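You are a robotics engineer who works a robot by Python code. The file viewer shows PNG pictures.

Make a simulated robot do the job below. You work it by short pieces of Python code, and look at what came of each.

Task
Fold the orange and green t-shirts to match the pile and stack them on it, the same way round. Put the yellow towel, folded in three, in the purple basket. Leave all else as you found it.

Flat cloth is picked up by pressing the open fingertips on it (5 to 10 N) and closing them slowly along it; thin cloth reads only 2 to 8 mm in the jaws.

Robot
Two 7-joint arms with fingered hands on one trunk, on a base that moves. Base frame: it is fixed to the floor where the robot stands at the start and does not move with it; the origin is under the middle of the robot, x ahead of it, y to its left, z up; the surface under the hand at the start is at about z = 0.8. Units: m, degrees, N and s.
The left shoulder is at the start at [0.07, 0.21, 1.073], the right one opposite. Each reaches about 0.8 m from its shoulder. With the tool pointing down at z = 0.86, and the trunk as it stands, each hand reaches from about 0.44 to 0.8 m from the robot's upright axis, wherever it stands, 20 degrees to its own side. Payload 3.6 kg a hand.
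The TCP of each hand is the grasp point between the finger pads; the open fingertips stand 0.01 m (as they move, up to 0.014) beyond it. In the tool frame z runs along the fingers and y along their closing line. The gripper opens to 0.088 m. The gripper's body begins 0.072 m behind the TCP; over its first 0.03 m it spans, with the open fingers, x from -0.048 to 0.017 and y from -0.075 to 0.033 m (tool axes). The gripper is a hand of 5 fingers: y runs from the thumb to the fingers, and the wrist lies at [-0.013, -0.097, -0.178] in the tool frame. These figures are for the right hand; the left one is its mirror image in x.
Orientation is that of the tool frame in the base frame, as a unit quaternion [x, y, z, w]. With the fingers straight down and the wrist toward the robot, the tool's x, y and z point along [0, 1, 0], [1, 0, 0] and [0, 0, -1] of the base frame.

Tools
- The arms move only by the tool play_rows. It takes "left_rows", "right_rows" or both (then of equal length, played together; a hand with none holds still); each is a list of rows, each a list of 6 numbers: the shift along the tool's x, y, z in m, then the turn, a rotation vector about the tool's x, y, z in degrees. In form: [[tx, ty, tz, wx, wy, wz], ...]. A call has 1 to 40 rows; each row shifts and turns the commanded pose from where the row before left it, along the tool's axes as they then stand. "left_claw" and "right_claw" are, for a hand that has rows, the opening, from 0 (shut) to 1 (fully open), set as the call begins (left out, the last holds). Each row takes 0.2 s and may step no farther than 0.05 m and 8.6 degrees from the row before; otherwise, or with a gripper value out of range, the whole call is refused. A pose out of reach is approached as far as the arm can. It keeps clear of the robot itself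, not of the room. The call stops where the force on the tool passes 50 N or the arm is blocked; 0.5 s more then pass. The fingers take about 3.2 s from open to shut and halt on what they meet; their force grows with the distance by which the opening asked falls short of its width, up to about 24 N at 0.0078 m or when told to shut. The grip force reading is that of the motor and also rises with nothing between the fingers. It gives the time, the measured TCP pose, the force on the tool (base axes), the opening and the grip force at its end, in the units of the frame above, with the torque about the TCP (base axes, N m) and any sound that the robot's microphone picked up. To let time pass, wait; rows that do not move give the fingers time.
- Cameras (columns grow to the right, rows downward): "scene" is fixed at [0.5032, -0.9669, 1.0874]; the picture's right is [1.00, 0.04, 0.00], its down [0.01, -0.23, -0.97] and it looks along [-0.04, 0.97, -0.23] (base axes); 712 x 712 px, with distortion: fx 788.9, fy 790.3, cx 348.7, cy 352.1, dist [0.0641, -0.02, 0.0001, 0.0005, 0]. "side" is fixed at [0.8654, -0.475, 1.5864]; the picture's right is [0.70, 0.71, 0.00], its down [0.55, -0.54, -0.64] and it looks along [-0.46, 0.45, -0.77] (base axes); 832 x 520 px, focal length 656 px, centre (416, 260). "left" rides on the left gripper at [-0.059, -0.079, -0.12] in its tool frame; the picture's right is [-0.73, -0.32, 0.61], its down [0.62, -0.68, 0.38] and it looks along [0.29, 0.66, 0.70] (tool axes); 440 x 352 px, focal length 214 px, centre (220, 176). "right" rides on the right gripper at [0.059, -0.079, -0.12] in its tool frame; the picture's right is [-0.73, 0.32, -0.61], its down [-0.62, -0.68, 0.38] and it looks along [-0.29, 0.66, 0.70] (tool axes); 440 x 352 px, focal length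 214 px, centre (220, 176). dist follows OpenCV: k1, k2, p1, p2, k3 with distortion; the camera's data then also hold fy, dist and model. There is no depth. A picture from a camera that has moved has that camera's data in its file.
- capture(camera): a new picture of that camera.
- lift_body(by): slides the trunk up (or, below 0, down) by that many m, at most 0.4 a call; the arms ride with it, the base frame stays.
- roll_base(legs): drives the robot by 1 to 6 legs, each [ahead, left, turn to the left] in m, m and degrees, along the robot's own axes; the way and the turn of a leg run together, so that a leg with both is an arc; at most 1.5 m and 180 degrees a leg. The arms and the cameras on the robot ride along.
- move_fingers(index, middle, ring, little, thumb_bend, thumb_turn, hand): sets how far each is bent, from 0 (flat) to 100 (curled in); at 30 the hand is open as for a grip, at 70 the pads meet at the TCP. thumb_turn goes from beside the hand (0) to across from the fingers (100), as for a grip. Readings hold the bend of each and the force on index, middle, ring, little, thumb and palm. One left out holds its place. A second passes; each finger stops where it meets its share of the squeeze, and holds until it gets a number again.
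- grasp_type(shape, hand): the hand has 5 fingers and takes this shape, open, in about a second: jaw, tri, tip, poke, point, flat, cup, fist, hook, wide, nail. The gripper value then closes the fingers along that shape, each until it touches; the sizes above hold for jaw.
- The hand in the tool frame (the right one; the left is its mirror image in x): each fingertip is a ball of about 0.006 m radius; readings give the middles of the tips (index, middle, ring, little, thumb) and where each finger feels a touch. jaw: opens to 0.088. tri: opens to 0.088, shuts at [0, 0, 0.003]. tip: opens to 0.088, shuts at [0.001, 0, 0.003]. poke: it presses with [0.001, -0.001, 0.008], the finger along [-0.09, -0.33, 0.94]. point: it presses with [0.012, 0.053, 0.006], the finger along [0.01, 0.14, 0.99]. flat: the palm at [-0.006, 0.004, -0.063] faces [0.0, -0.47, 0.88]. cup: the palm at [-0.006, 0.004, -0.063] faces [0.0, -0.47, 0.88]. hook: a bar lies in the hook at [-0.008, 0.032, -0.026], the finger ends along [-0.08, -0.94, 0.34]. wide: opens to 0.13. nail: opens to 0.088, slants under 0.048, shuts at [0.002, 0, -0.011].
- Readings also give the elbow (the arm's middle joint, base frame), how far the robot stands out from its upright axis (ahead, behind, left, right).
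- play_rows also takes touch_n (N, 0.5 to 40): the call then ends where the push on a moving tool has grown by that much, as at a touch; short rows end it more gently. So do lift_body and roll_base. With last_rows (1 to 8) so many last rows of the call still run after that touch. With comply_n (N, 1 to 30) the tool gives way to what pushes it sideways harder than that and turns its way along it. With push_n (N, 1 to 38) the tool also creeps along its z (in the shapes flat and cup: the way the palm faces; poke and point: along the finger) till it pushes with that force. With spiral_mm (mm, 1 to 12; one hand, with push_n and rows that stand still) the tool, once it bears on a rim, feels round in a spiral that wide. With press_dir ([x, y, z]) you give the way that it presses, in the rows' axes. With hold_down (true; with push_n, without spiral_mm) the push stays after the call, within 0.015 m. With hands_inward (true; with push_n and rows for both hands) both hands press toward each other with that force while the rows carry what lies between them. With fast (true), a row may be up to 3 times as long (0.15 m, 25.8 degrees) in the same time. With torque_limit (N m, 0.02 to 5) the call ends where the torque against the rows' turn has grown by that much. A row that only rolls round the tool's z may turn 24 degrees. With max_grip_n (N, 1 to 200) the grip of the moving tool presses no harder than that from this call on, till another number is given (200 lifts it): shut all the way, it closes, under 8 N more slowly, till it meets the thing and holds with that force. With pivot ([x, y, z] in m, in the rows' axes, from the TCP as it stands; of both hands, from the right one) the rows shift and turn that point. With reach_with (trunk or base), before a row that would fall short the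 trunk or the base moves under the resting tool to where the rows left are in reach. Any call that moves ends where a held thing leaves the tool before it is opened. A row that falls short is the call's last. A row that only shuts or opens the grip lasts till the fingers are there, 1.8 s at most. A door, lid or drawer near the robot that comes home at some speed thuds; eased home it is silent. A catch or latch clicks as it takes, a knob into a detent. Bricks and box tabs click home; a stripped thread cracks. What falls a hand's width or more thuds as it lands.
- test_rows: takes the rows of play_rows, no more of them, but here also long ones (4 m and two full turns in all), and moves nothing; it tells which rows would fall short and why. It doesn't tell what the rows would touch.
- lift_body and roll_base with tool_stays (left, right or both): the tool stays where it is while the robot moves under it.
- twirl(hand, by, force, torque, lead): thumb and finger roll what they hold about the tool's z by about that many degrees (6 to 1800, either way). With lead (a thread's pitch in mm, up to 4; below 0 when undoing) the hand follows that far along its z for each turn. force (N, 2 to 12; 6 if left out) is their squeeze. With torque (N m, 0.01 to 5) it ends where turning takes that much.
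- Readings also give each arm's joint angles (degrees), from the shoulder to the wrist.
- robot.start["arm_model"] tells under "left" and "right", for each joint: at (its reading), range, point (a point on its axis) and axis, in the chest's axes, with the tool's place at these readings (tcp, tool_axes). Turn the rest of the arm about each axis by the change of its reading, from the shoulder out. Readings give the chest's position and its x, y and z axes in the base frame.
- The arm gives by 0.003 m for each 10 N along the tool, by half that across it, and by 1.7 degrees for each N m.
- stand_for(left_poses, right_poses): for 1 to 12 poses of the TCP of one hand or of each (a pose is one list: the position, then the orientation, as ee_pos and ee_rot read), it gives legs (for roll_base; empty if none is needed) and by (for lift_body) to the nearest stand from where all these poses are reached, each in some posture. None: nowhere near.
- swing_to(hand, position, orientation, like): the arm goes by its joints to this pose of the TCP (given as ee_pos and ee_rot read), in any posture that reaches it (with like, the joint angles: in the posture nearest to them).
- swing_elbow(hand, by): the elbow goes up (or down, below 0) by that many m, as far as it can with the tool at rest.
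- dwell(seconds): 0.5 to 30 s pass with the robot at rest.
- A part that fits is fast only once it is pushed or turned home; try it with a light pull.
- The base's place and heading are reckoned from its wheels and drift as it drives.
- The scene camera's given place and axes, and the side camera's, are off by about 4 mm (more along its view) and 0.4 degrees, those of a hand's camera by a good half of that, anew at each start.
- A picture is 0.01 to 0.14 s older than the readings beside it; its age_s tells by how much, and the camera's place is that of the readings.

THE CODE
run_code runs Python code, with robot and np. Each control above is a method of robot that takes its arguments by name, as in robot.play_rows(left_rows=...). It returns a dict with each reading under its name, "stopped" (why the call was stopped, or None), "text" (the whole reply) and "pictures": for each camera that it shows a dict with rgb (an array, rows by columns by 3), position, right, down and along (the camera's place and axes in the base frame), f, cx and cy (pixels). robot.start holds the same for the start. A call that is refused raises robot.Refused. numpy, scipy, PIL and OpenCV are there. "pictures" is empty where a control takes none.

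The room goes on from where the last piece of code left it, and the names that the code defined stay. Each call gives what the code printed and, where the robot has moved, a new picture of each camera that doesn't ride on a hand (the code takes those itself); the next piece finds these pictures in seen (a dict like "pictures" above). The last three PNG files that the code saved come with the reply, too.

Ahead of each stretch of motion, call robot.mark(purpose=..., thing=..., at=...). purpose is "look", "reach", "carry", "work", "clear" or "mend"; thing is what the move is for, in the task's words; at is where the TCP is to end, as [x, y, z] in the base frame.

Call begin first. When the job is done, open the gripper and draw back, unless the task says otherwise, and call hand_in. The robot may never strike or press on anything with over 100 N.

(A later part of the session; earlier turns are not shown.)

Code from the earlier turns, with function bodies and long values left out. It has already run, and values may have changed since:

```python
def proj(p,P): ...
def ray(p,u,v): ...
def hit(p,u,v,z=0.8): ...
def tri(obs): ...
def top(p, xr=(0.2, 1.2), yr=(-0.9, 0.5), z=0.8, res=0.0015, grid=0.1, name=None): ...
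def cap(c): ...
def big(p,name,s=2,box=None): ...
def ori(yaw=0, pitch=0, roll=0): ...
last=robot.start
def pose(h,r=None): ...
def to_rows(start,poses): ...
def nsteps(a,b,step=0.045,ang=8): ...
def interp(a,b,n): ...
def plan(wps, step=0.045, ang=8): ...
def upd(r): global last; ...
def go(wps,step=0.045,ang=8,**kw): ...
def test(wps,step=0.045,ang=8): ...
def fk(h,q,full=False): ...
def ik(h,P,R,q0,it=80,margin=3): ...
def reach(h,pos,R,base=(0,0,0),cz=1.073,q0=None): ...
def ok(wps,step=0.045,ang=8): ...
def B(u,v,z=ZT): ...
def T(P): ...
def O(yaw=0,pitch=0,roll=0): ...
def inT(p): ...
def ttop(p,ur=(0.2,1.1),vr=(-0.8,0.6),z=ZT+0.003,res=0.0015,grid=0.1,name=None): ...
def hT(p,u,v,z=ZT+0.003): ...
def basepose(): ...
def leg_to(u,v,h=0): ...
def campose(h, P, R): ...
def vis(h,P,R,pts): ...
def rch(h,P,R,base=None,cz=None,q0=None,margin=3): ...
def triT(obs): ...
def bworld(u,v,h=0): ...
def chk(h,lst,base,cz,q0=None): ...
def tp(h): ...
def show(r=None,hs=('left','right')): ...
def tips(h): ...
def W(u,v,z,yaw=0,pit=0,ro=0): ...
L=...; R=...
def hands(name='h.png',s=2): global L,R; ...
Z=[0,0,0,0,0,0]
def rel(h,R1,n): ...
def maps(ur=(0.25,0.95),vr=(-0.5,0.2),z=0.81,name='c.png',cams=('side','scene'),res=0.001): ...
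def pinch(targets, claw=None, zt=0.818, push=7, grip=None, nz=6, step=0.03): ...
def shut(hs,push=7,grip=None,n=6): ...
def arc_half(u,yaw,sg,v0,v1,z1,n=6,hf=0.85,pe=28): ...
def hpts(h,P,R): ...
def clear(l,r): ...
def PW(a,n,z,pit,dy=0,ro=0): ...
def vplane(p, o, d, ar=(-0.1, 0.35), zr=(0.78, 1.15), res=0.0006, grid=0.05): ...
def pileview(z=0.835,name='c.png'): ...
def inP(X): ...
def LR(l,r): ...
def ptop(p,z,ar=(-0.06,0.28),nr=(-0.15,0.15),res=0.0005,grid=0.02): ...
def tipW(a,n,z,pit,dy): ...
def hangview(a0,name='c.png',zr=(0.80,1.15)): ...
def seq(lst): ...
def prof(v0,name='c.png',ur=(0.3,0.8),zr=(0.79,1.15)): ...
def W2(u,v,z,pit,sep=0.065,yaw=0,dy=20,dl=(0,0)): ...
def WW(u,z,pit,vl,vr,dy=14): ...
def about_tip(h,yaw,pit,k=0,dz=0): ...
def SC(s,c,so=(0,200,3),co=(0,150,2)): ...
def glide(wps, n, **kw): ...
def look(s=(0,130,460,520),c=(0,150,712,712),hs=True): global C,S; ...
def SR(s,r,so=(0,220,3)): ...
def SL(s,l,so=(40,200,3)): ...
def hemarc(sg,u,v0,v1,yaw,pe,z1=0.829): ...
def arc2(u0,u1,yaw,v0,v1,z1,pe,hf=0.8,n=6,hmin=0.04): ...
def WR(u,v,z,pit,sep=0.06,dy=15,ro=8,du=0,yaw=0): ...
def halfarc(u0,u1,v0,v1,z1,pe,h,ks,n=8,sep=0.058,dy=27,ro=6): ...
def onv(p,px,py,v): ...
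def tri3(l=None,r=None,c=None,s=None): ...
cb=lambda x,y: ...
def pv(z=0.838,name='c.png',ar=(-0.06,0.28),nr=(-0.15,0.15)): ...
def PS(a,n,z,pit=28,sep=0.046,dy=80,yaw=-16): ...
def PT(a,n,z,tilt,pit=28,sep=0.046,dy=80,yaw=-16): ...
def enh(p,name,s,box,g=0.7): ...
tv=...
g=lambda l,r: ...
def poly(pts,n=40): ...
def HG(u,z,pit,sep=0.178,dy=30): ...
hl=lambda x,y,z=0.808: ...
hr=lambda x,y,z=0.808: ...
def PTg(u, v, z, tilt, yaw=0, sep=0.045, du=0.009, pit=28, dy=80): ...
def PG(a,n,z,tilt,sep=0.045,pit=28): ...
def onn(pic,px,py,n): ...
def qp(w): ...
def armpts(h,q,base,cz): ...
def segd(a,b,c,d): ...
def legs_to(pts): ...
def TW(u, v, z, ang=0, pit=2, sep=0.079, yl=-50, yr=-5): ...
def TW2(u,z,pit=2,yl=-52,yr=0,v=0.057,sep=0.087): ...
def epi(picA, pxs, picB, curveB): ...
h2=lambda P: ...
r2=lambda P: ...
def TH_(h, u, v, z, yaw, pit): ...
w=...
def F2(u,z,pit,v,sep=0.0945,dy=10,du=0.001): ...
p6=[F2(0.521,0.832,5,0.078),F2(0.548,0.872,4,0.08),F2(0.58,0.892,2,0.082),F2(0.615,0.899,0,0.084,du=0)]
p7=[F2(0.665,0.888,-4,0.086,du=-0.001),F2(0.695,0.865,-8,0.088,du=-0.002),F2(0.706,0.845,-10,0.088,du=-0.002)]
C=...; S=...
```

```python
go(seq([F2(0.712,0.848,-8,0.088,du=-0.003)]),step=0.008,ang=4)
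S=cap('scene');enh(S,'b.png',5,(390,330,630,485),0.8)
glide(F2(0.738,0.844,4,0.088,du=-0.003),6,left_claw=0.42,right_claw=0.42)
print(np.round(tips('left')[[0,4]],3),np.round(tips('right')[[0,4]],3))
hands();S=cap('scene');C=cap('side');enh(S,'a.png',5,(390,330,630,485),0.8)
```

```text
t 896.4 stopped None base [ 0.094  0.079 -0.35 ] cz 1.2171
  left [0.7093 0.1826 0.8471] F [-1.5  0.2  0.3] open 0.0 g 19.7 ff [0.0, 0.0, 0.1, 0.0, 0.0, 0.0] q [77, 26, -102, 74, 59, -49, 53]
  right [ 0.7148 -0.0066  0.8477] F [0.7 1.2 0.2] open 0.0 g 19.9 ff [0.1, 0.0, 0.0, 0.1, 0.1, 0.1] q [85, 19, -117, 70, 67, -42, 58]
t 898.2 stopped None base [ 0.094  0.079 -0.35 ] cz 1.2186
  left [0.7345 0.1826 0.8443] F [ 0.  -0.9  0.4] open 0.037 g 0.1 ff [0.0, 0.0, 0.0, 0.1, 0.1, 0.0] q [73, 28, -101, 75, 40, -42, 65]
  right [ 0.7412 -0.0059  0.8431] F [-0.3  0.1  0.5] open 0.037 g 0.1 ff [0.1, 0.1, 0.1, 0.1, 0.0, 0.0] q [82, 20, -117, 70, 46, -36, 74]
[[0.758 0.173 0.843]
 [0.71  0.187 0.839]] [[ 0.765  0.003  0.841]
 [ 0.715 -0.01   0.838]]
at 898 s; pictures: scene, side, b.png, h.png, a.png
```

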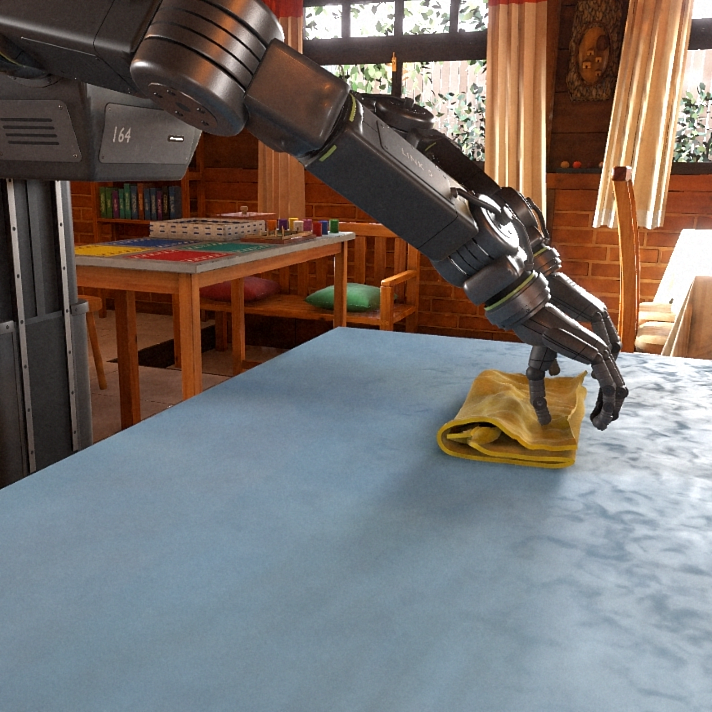

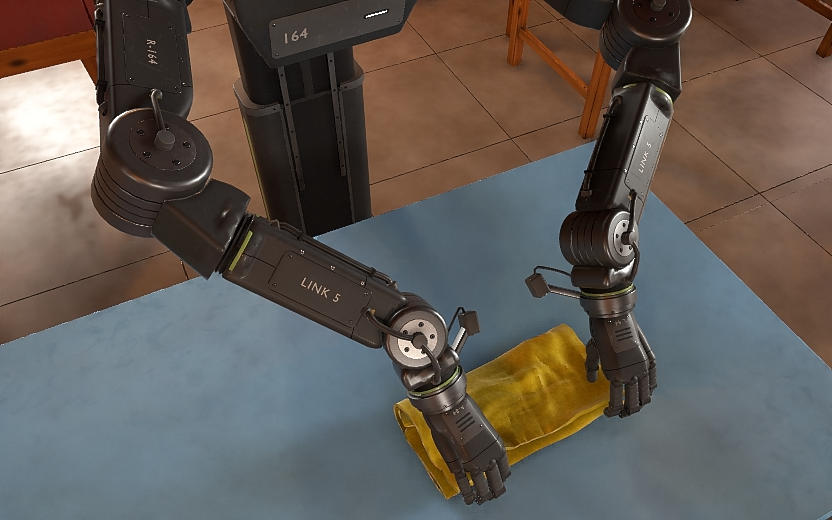

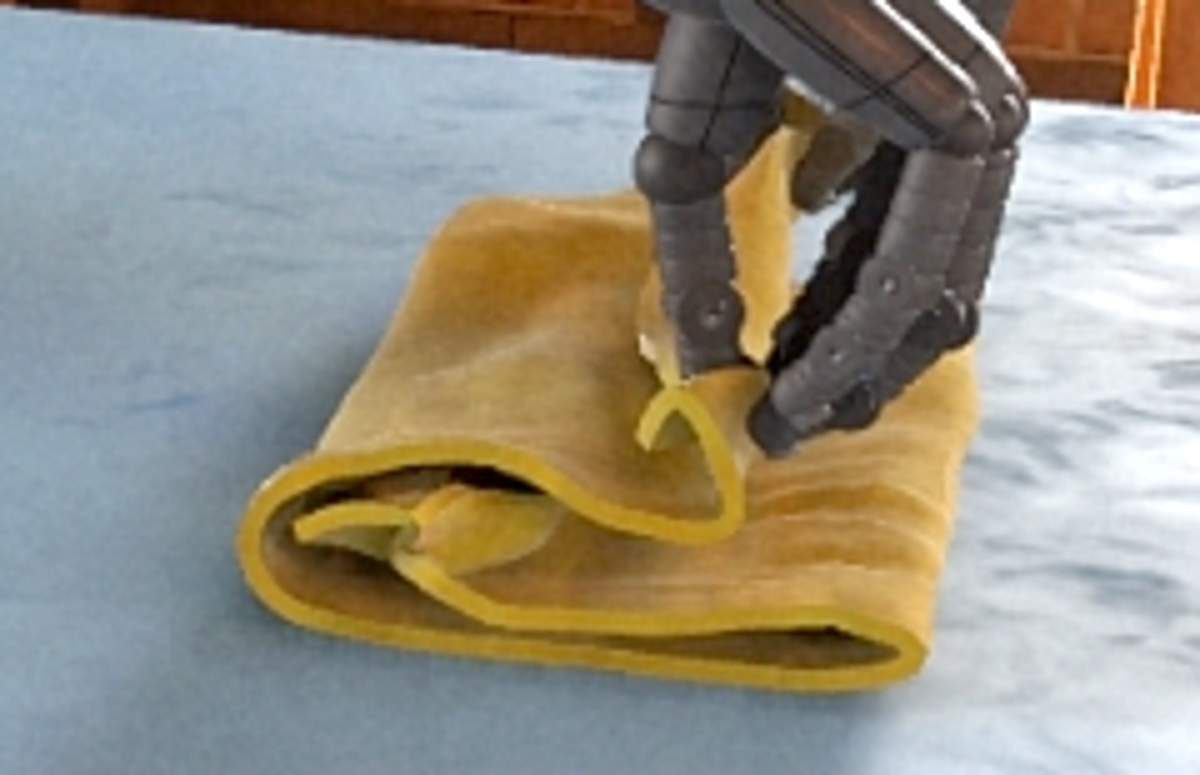

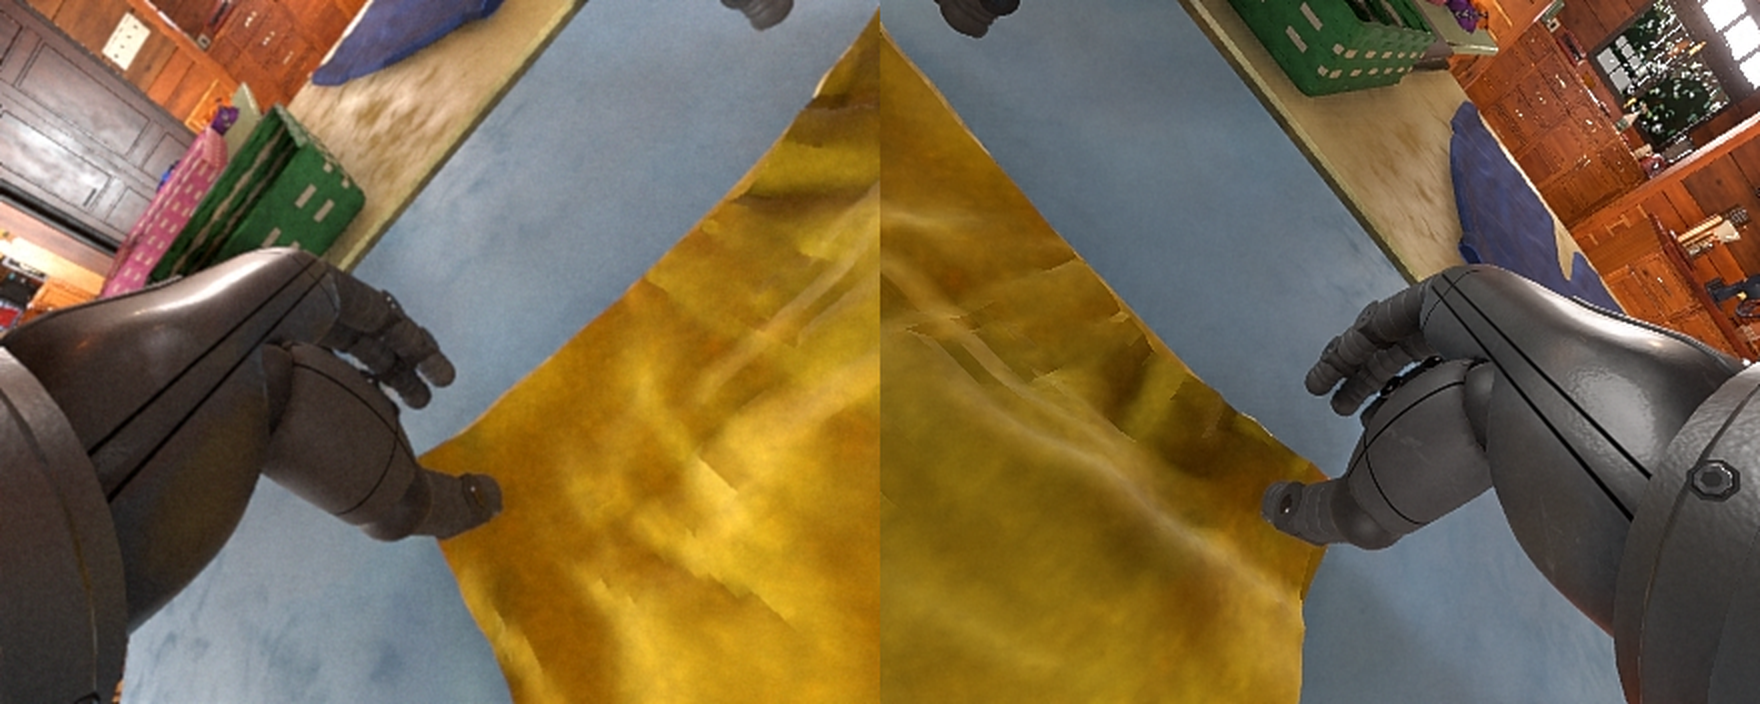

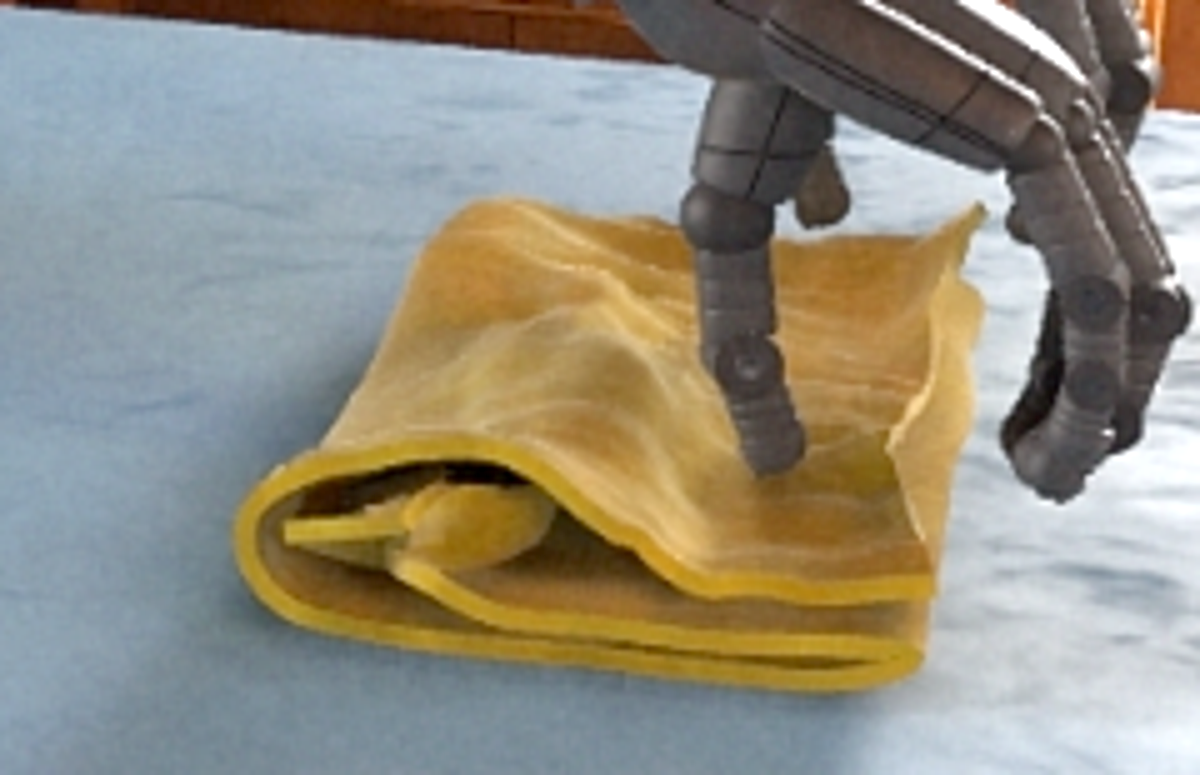

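```python
vp=0.088
def G(u,z,pit=28,v=None,sep=0.075,dy=14,du=-0.003): return WR(u,vp if v is None else v,z,pit,sep,dy,0,du)
robot.mark(purpose='reach',thing='yellow towel',at=list(B(0.665,vp,0.815)))
p8=[G(0.728,0.872,8,sep=0.09),G(0.675,0.89,18,sep=0.082),G(0.637,0.875,28)]
if ok(seq(p8+[G(0.637,0.83),G(0.666,0.8145)]),0.02,6):
    go(seq(p8),step=0.02,ang=6,left_claw=0.8,right_claw=0.8)
    hands();S=cap('scene');C=cap('side')
    print(np.round(tips('left'),3),np.round(tips('right'),3))
    tv((0.56,0.80),(-0.1,0.28),0.812,0.0007,[C,L,R],'c.png',0.02)
```

```text
t 900.5 stopped None base [ 0.094  0.079 -0.35 ] cz 1.2186
  left [0.6347 0.1632 0.8752] F [ 1.3 -2.  -1.5] open 0.0711 g 0.2 ff [0.0, 0.1, 0.0, 0.0, 0.0, 0.0] q [58, 42, -96, 110, -14, -56, 94]
  right [0.6394 0.0128 0.8748] F [ 0.2 -1.9  0.7] open 0.0706 g 0.0 ff [0.0, 0.1, 0.1, 0.0, 0.0, 0.1] q [70, 36, -111, 108, -12, -60, 105]
[[0.67  0.15  0.892]
 [0.674 0.163 0.892]
 [0.676 0.177 0.895]
 [0.673 0.191 0.907]
 [0.601 0.17  0.853]] [[ 0.675  0.027  0.892]
 [ 0.677  0.011  0.891]
 [ 0.681 -0.     0.895]
 [ 0.676 -0.015  0.906]
 [ 0.604  0.005  0.852]]
at 900 s; pictures: scene, side, h.png, c.png
```

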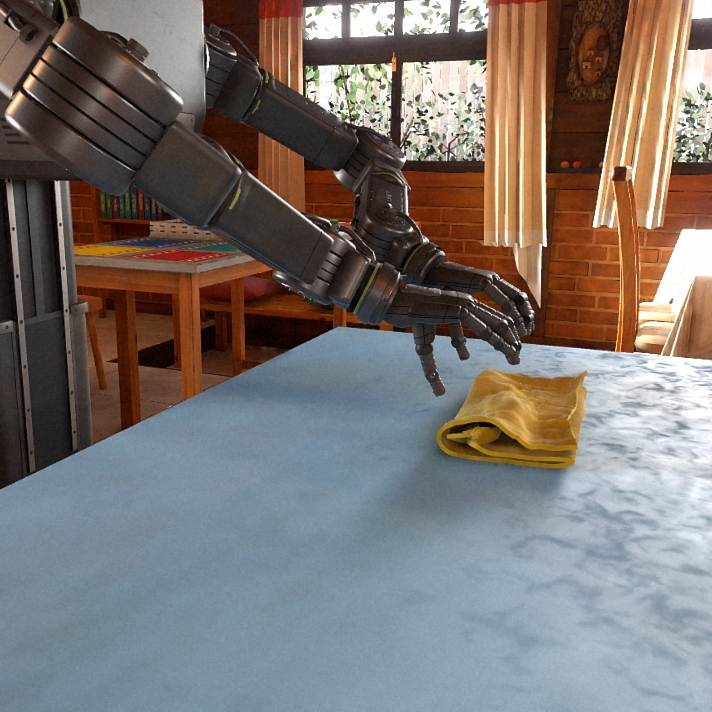

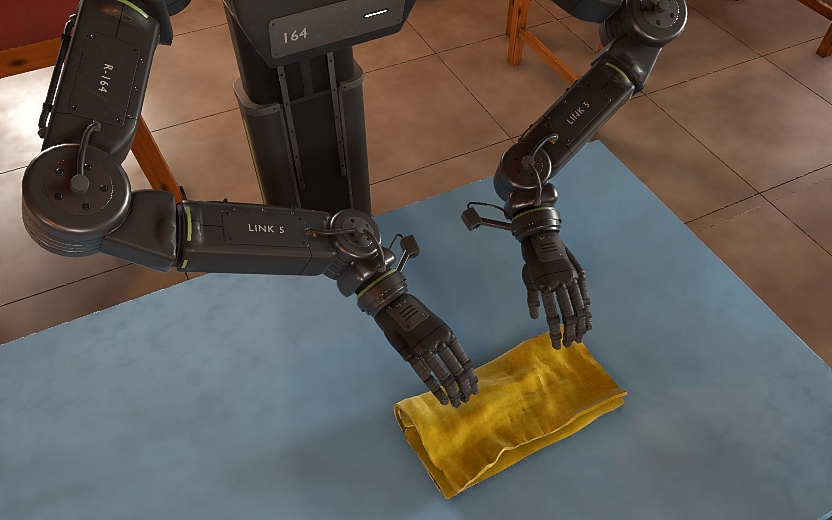

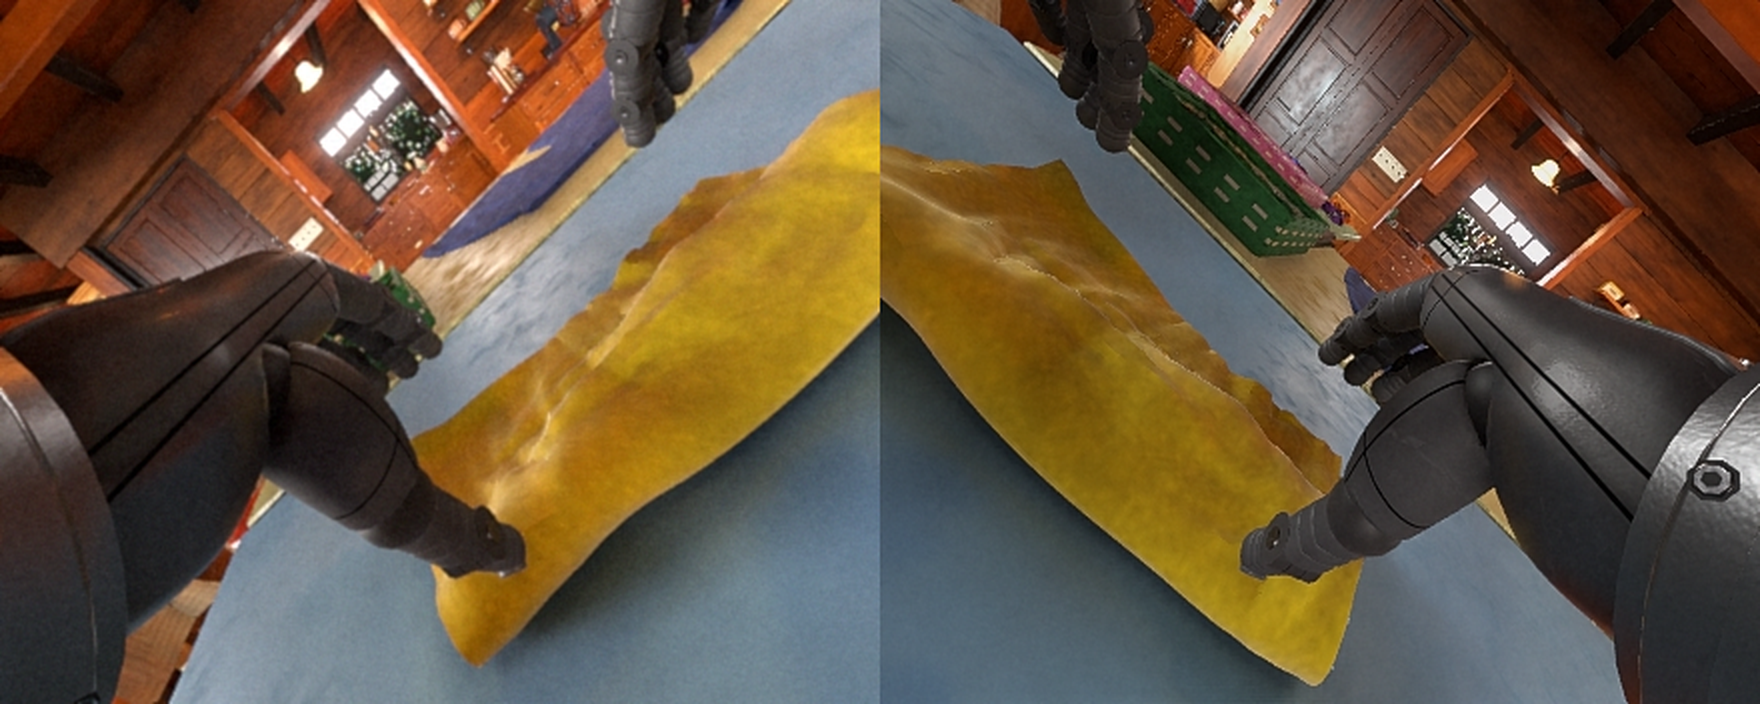

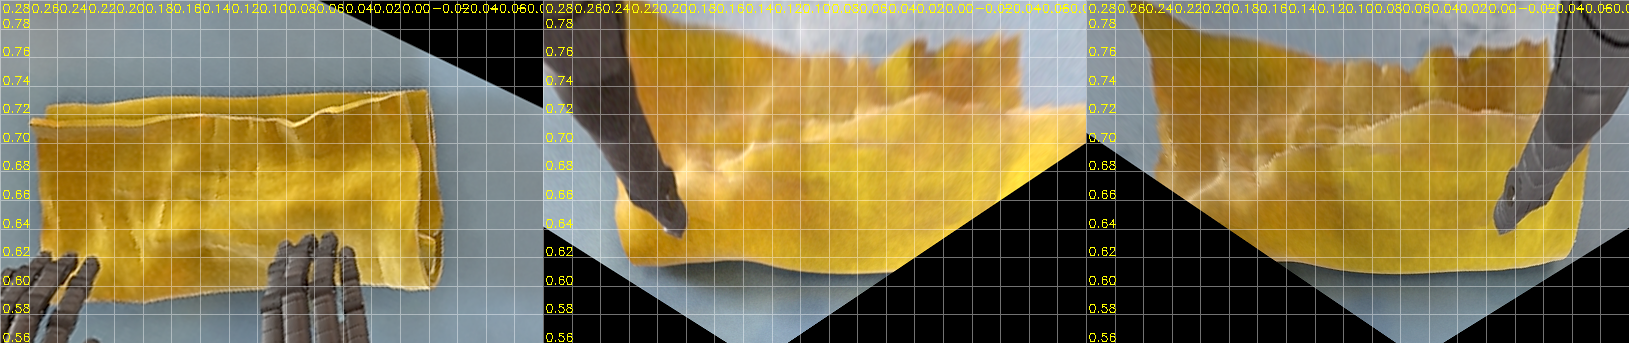

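```python
go(seq([G(0.625,0.85,du=0),G(0.626,0.8305,du=0)]),step=0.012,touch_n=12)
print(np.round(tips('left')[[0,4]],4),np.round(tips('right')[[0,4]],4))
glide(G(0.661,0.8145,du=0),11,left_claw=0,right_claw=0,max_grip_n=18,touch_n=25)
upd(robot.play_rows(left_rows=[Z]*2,right_rows=[Z]*2));show()
hands();S=cap('scene');enh(S,'a.png',5,(390,330,630,485),0.8)
```

```text
t 902.9 stopped None base [ 0.094  0.079 -0.35 ] cz 1.2187
  left [0.6258 0.1628 0.8304] F [ 1.3 -1.9 -2.1] open 0.0711 g 0.0 ff [0.1, 0.0, 0.1, 0.0, 0.1, 0.0] q [53, 40, -97, 104, -21, -54, 98]
  right [0.6264 0.0133 0.8303] F [-0.5 -2.3  1.5] open 0.0706 g 0.1 ff [0.0, 0.0, 0.0, 0.1, 0.5, 0.0] q [64, 34, -111, 103, -19, -59, 108]
[[0.6608 0.1491 0.8472]
 [0.5917 0.1705 0.8084]] [[0.6616 0.0277 0.8477]
 [0.5912 0.005  0.808 ]]
t 905.7 stopped None base [ 0.094  0.079 -0.35 ] cz 1.2188
  left [0.6593 0.1626 0.8191] F [-0.  -3.   8.5] open 0.0033 g 5.9 ff [0.0, 0.2, 0.1, 0.0, 4.2, 0.0] q [53, 37, -95, 95, -20, -48, 99]
  right [0.6591 0.0142 0.8202] F [-2.2 -0.2 12.5] open 0.0077 g 16.1 ff [0.1, 0.0, 0.0, 0.1, 3.2, 0.1] q [64, 31, -110, 94, -18, -53, 110]
t 907.0 stopped None base [ 0.094  0.079 -0.35 ] cz 1.2186
  left [0.6603 0.1631 0.8188] F [ 0.3 -2.1  7.1] open 0.0007 g 18.0 ff [0.1, 0.0, 0.1, 0.1, 0.0, 0.0] q [53, 37, -95, 95, -21, -48, 99]
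  right [0.66   0.0139 0.8202] F [-1.   0.6 11.5] open 0.0007 g 17.7 ff [0.0, 0.0, 0.0, 0.0, 0.0, 0.1] q [64, 31, -110, 94, -19, -53, 110]
at 907 s; pictures: scene, side, h.png, a.png
```

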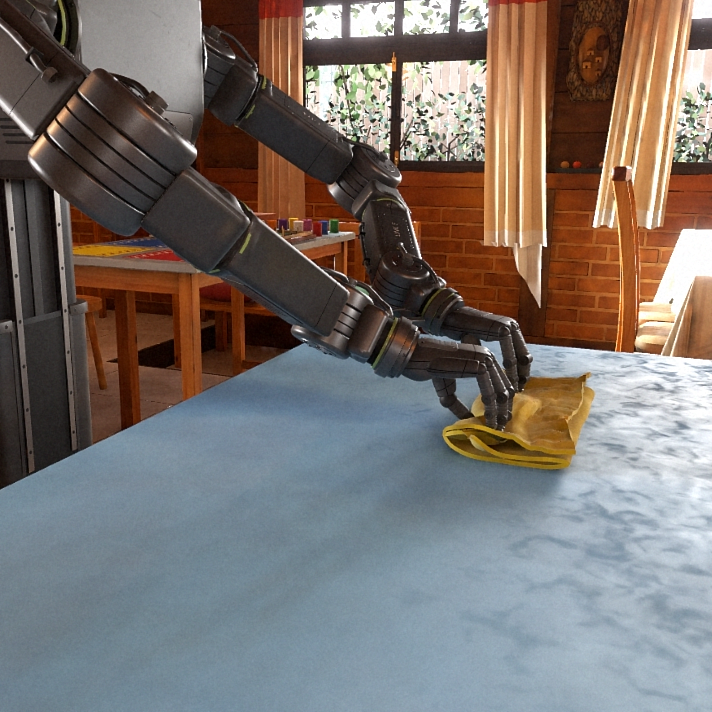

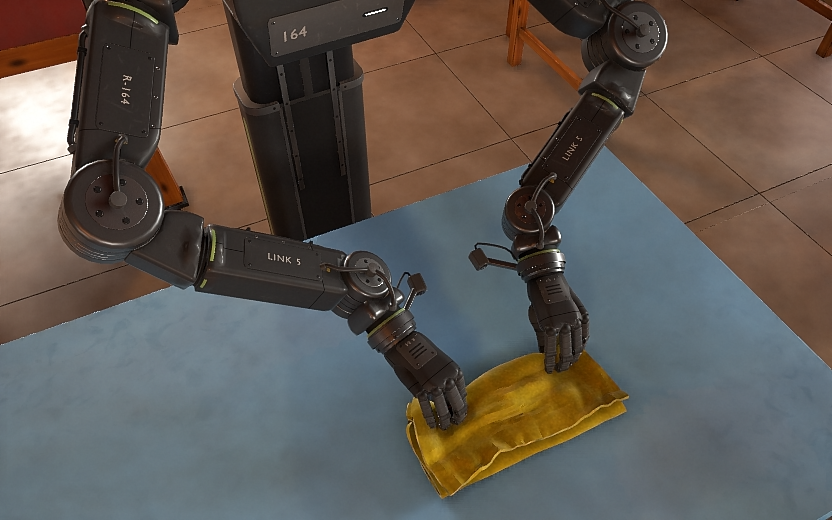

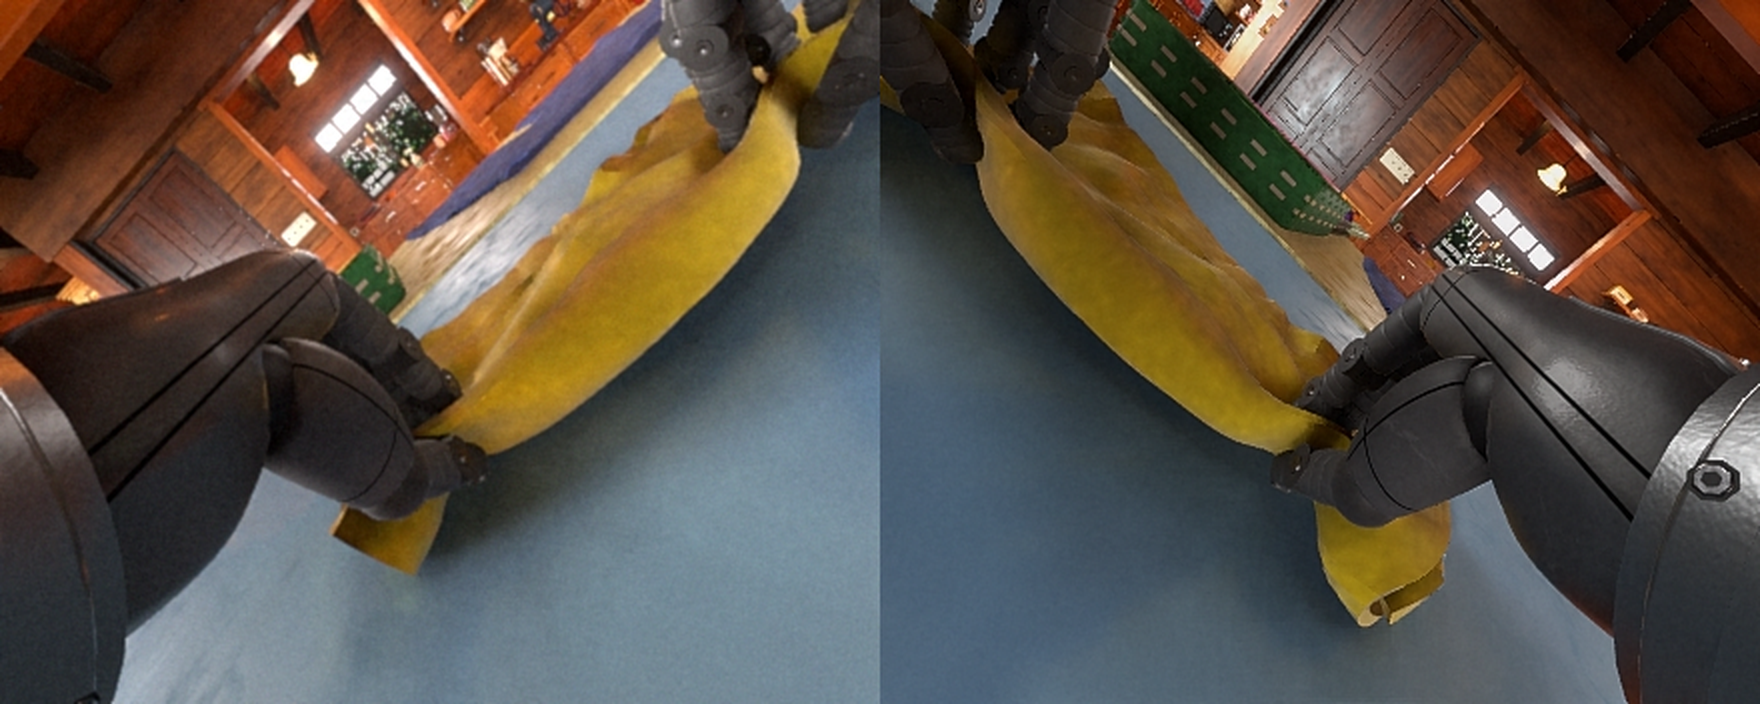

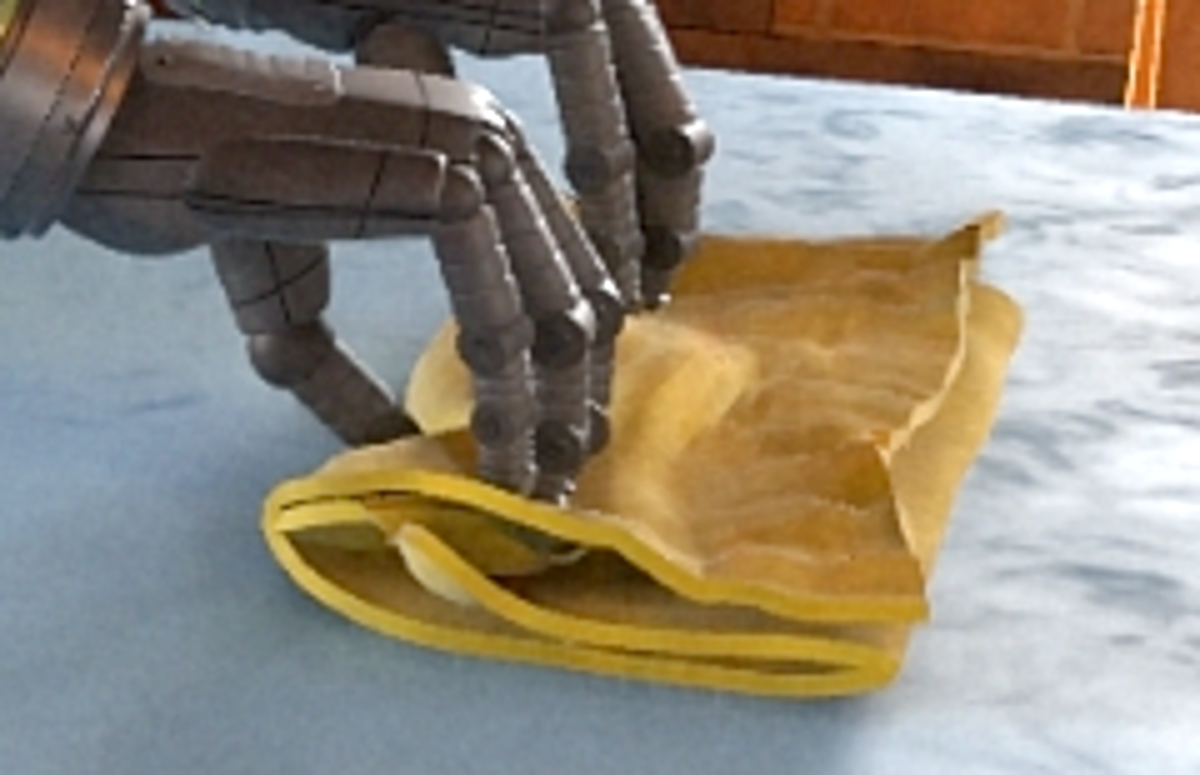

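```python
robot.mark(purpose='carry',thing='yellow towel',at=list(B(0.76,-0.775,0.835)))
p9=[G(0.663,0.838,29,du=0,sep=0.074),G(0.675,0.885,34,du=0,sep=0.074)]
if ok(seq(p9),0.01,3):
    go(seq(p9),step=0.01,ang=3)
    hands();S=cap('scene');enh(S,'a.png',5,(390,300,630,485),0.8)
```

```text
t 909.0 stopped None base [ 0.094  0.079 -0.35 ] cz 1.2188
  left [0.6757 0.1621 0.881 ] F [ 0.2 -2.9 -2.1] open 0.0004 g 18.1 ff [0.0, 0.1, 0.0, 0.0, 0.0, 0.0] q [57, 40, -93, 102, -20, -51, 98]
  right [0.6768 0.0125 0.8795] F [ 0.3 -2.1  0. ] open 0.0 g 17.7 ff [0.0, 0.0, 0.0, 0.1, 0.0, 0.0] q [69, 34, -109, 100, -18, -56, 109]
at 909 s; pictures: scene, side, h.png, a.png
```

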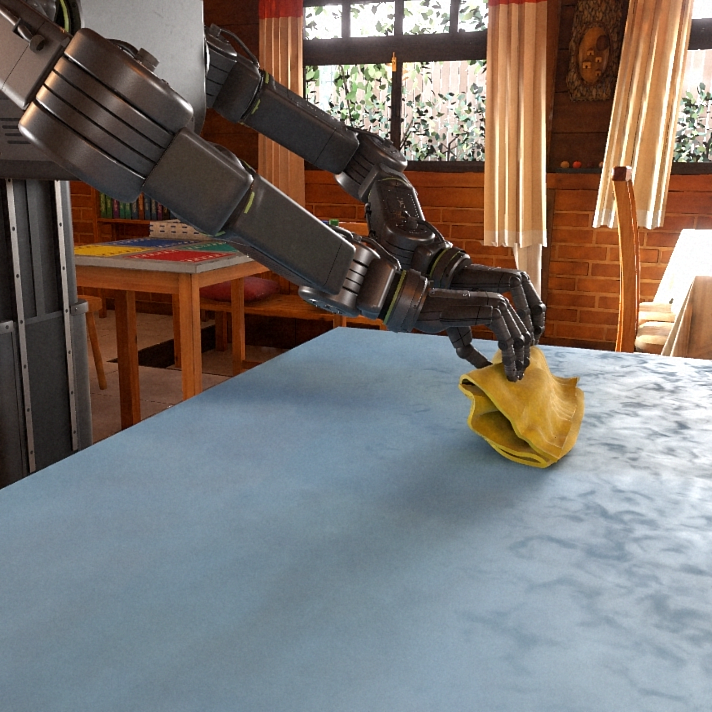

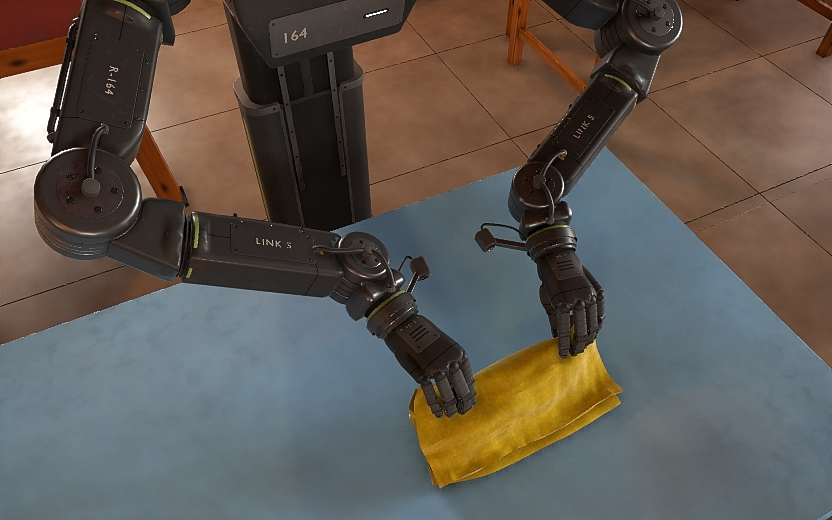

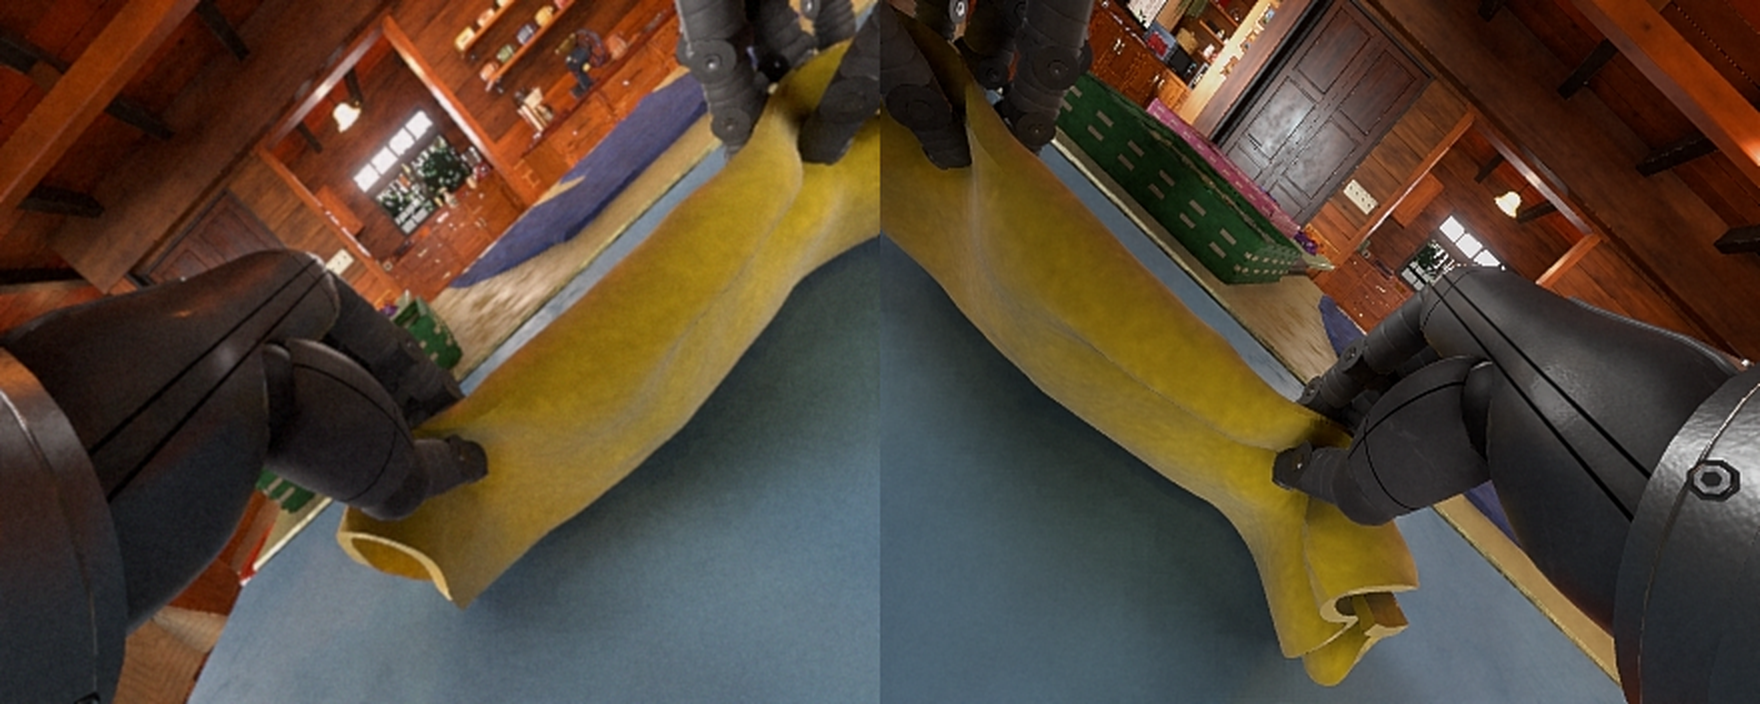

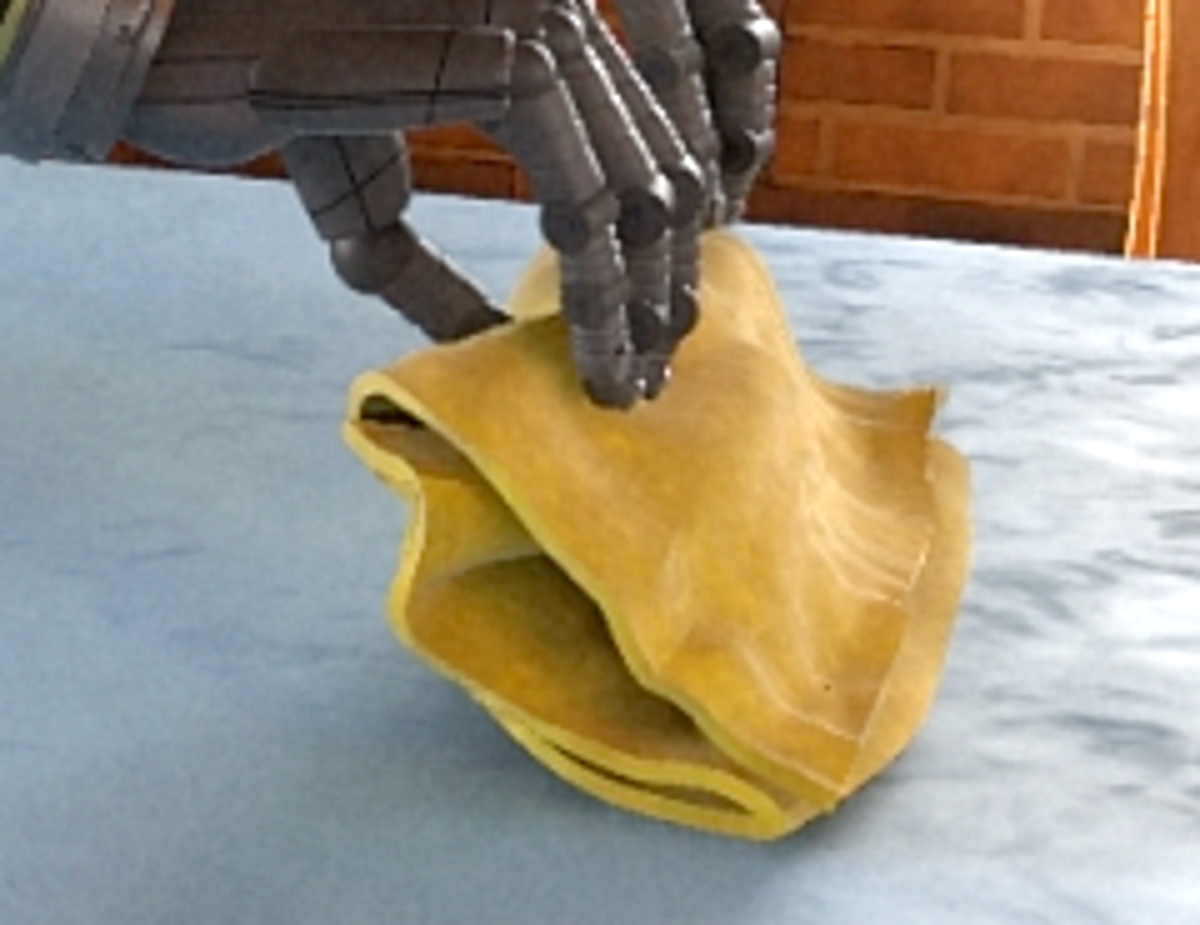

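```python
p10=[G(0.70,0.93,40,du=0,sep=0.075),G(0.74,1.02,44,du=0,sep=0.075)]
if ok(seq(p10),0.015,4):
    go(seq(p10),step=0.015,ang=4)
    hands();S=cap('scene');C=cap('side');enh(S,'a.png',4,(440,190,700,420),0.8)
    print(T(last['left_elbow']),T(last['right_elbow']))
```

```text
t 911.8 stopped None base [ 0.094  0.079 -0.35 ] cz 1.2189
  left [0.7404 0.1636 1.0199] F [ 1.7 -3.2 -1.9] open 0.0004 g 17.7 ff [0.1, 0.0, 0.0, 0.0, 0.0, 0.0] q [70, 41, -89, 103, -13, -49, 93]
  right [0.7393 0.0131 1.0203] F [ 0.  -2.2  0.4] open 0.0 g 17.7 ff [0.0, 0.1, 0.0, 0.1, 0.0, 0.0] q [81, 36, -104, 102, -13, -53, 104]
[0.39914181 0.46708824 1.133     ] [ 0.42124675 -0.29209618  1.172     ]
at 912 s; pictures: scene, side, h.png, a.png
```

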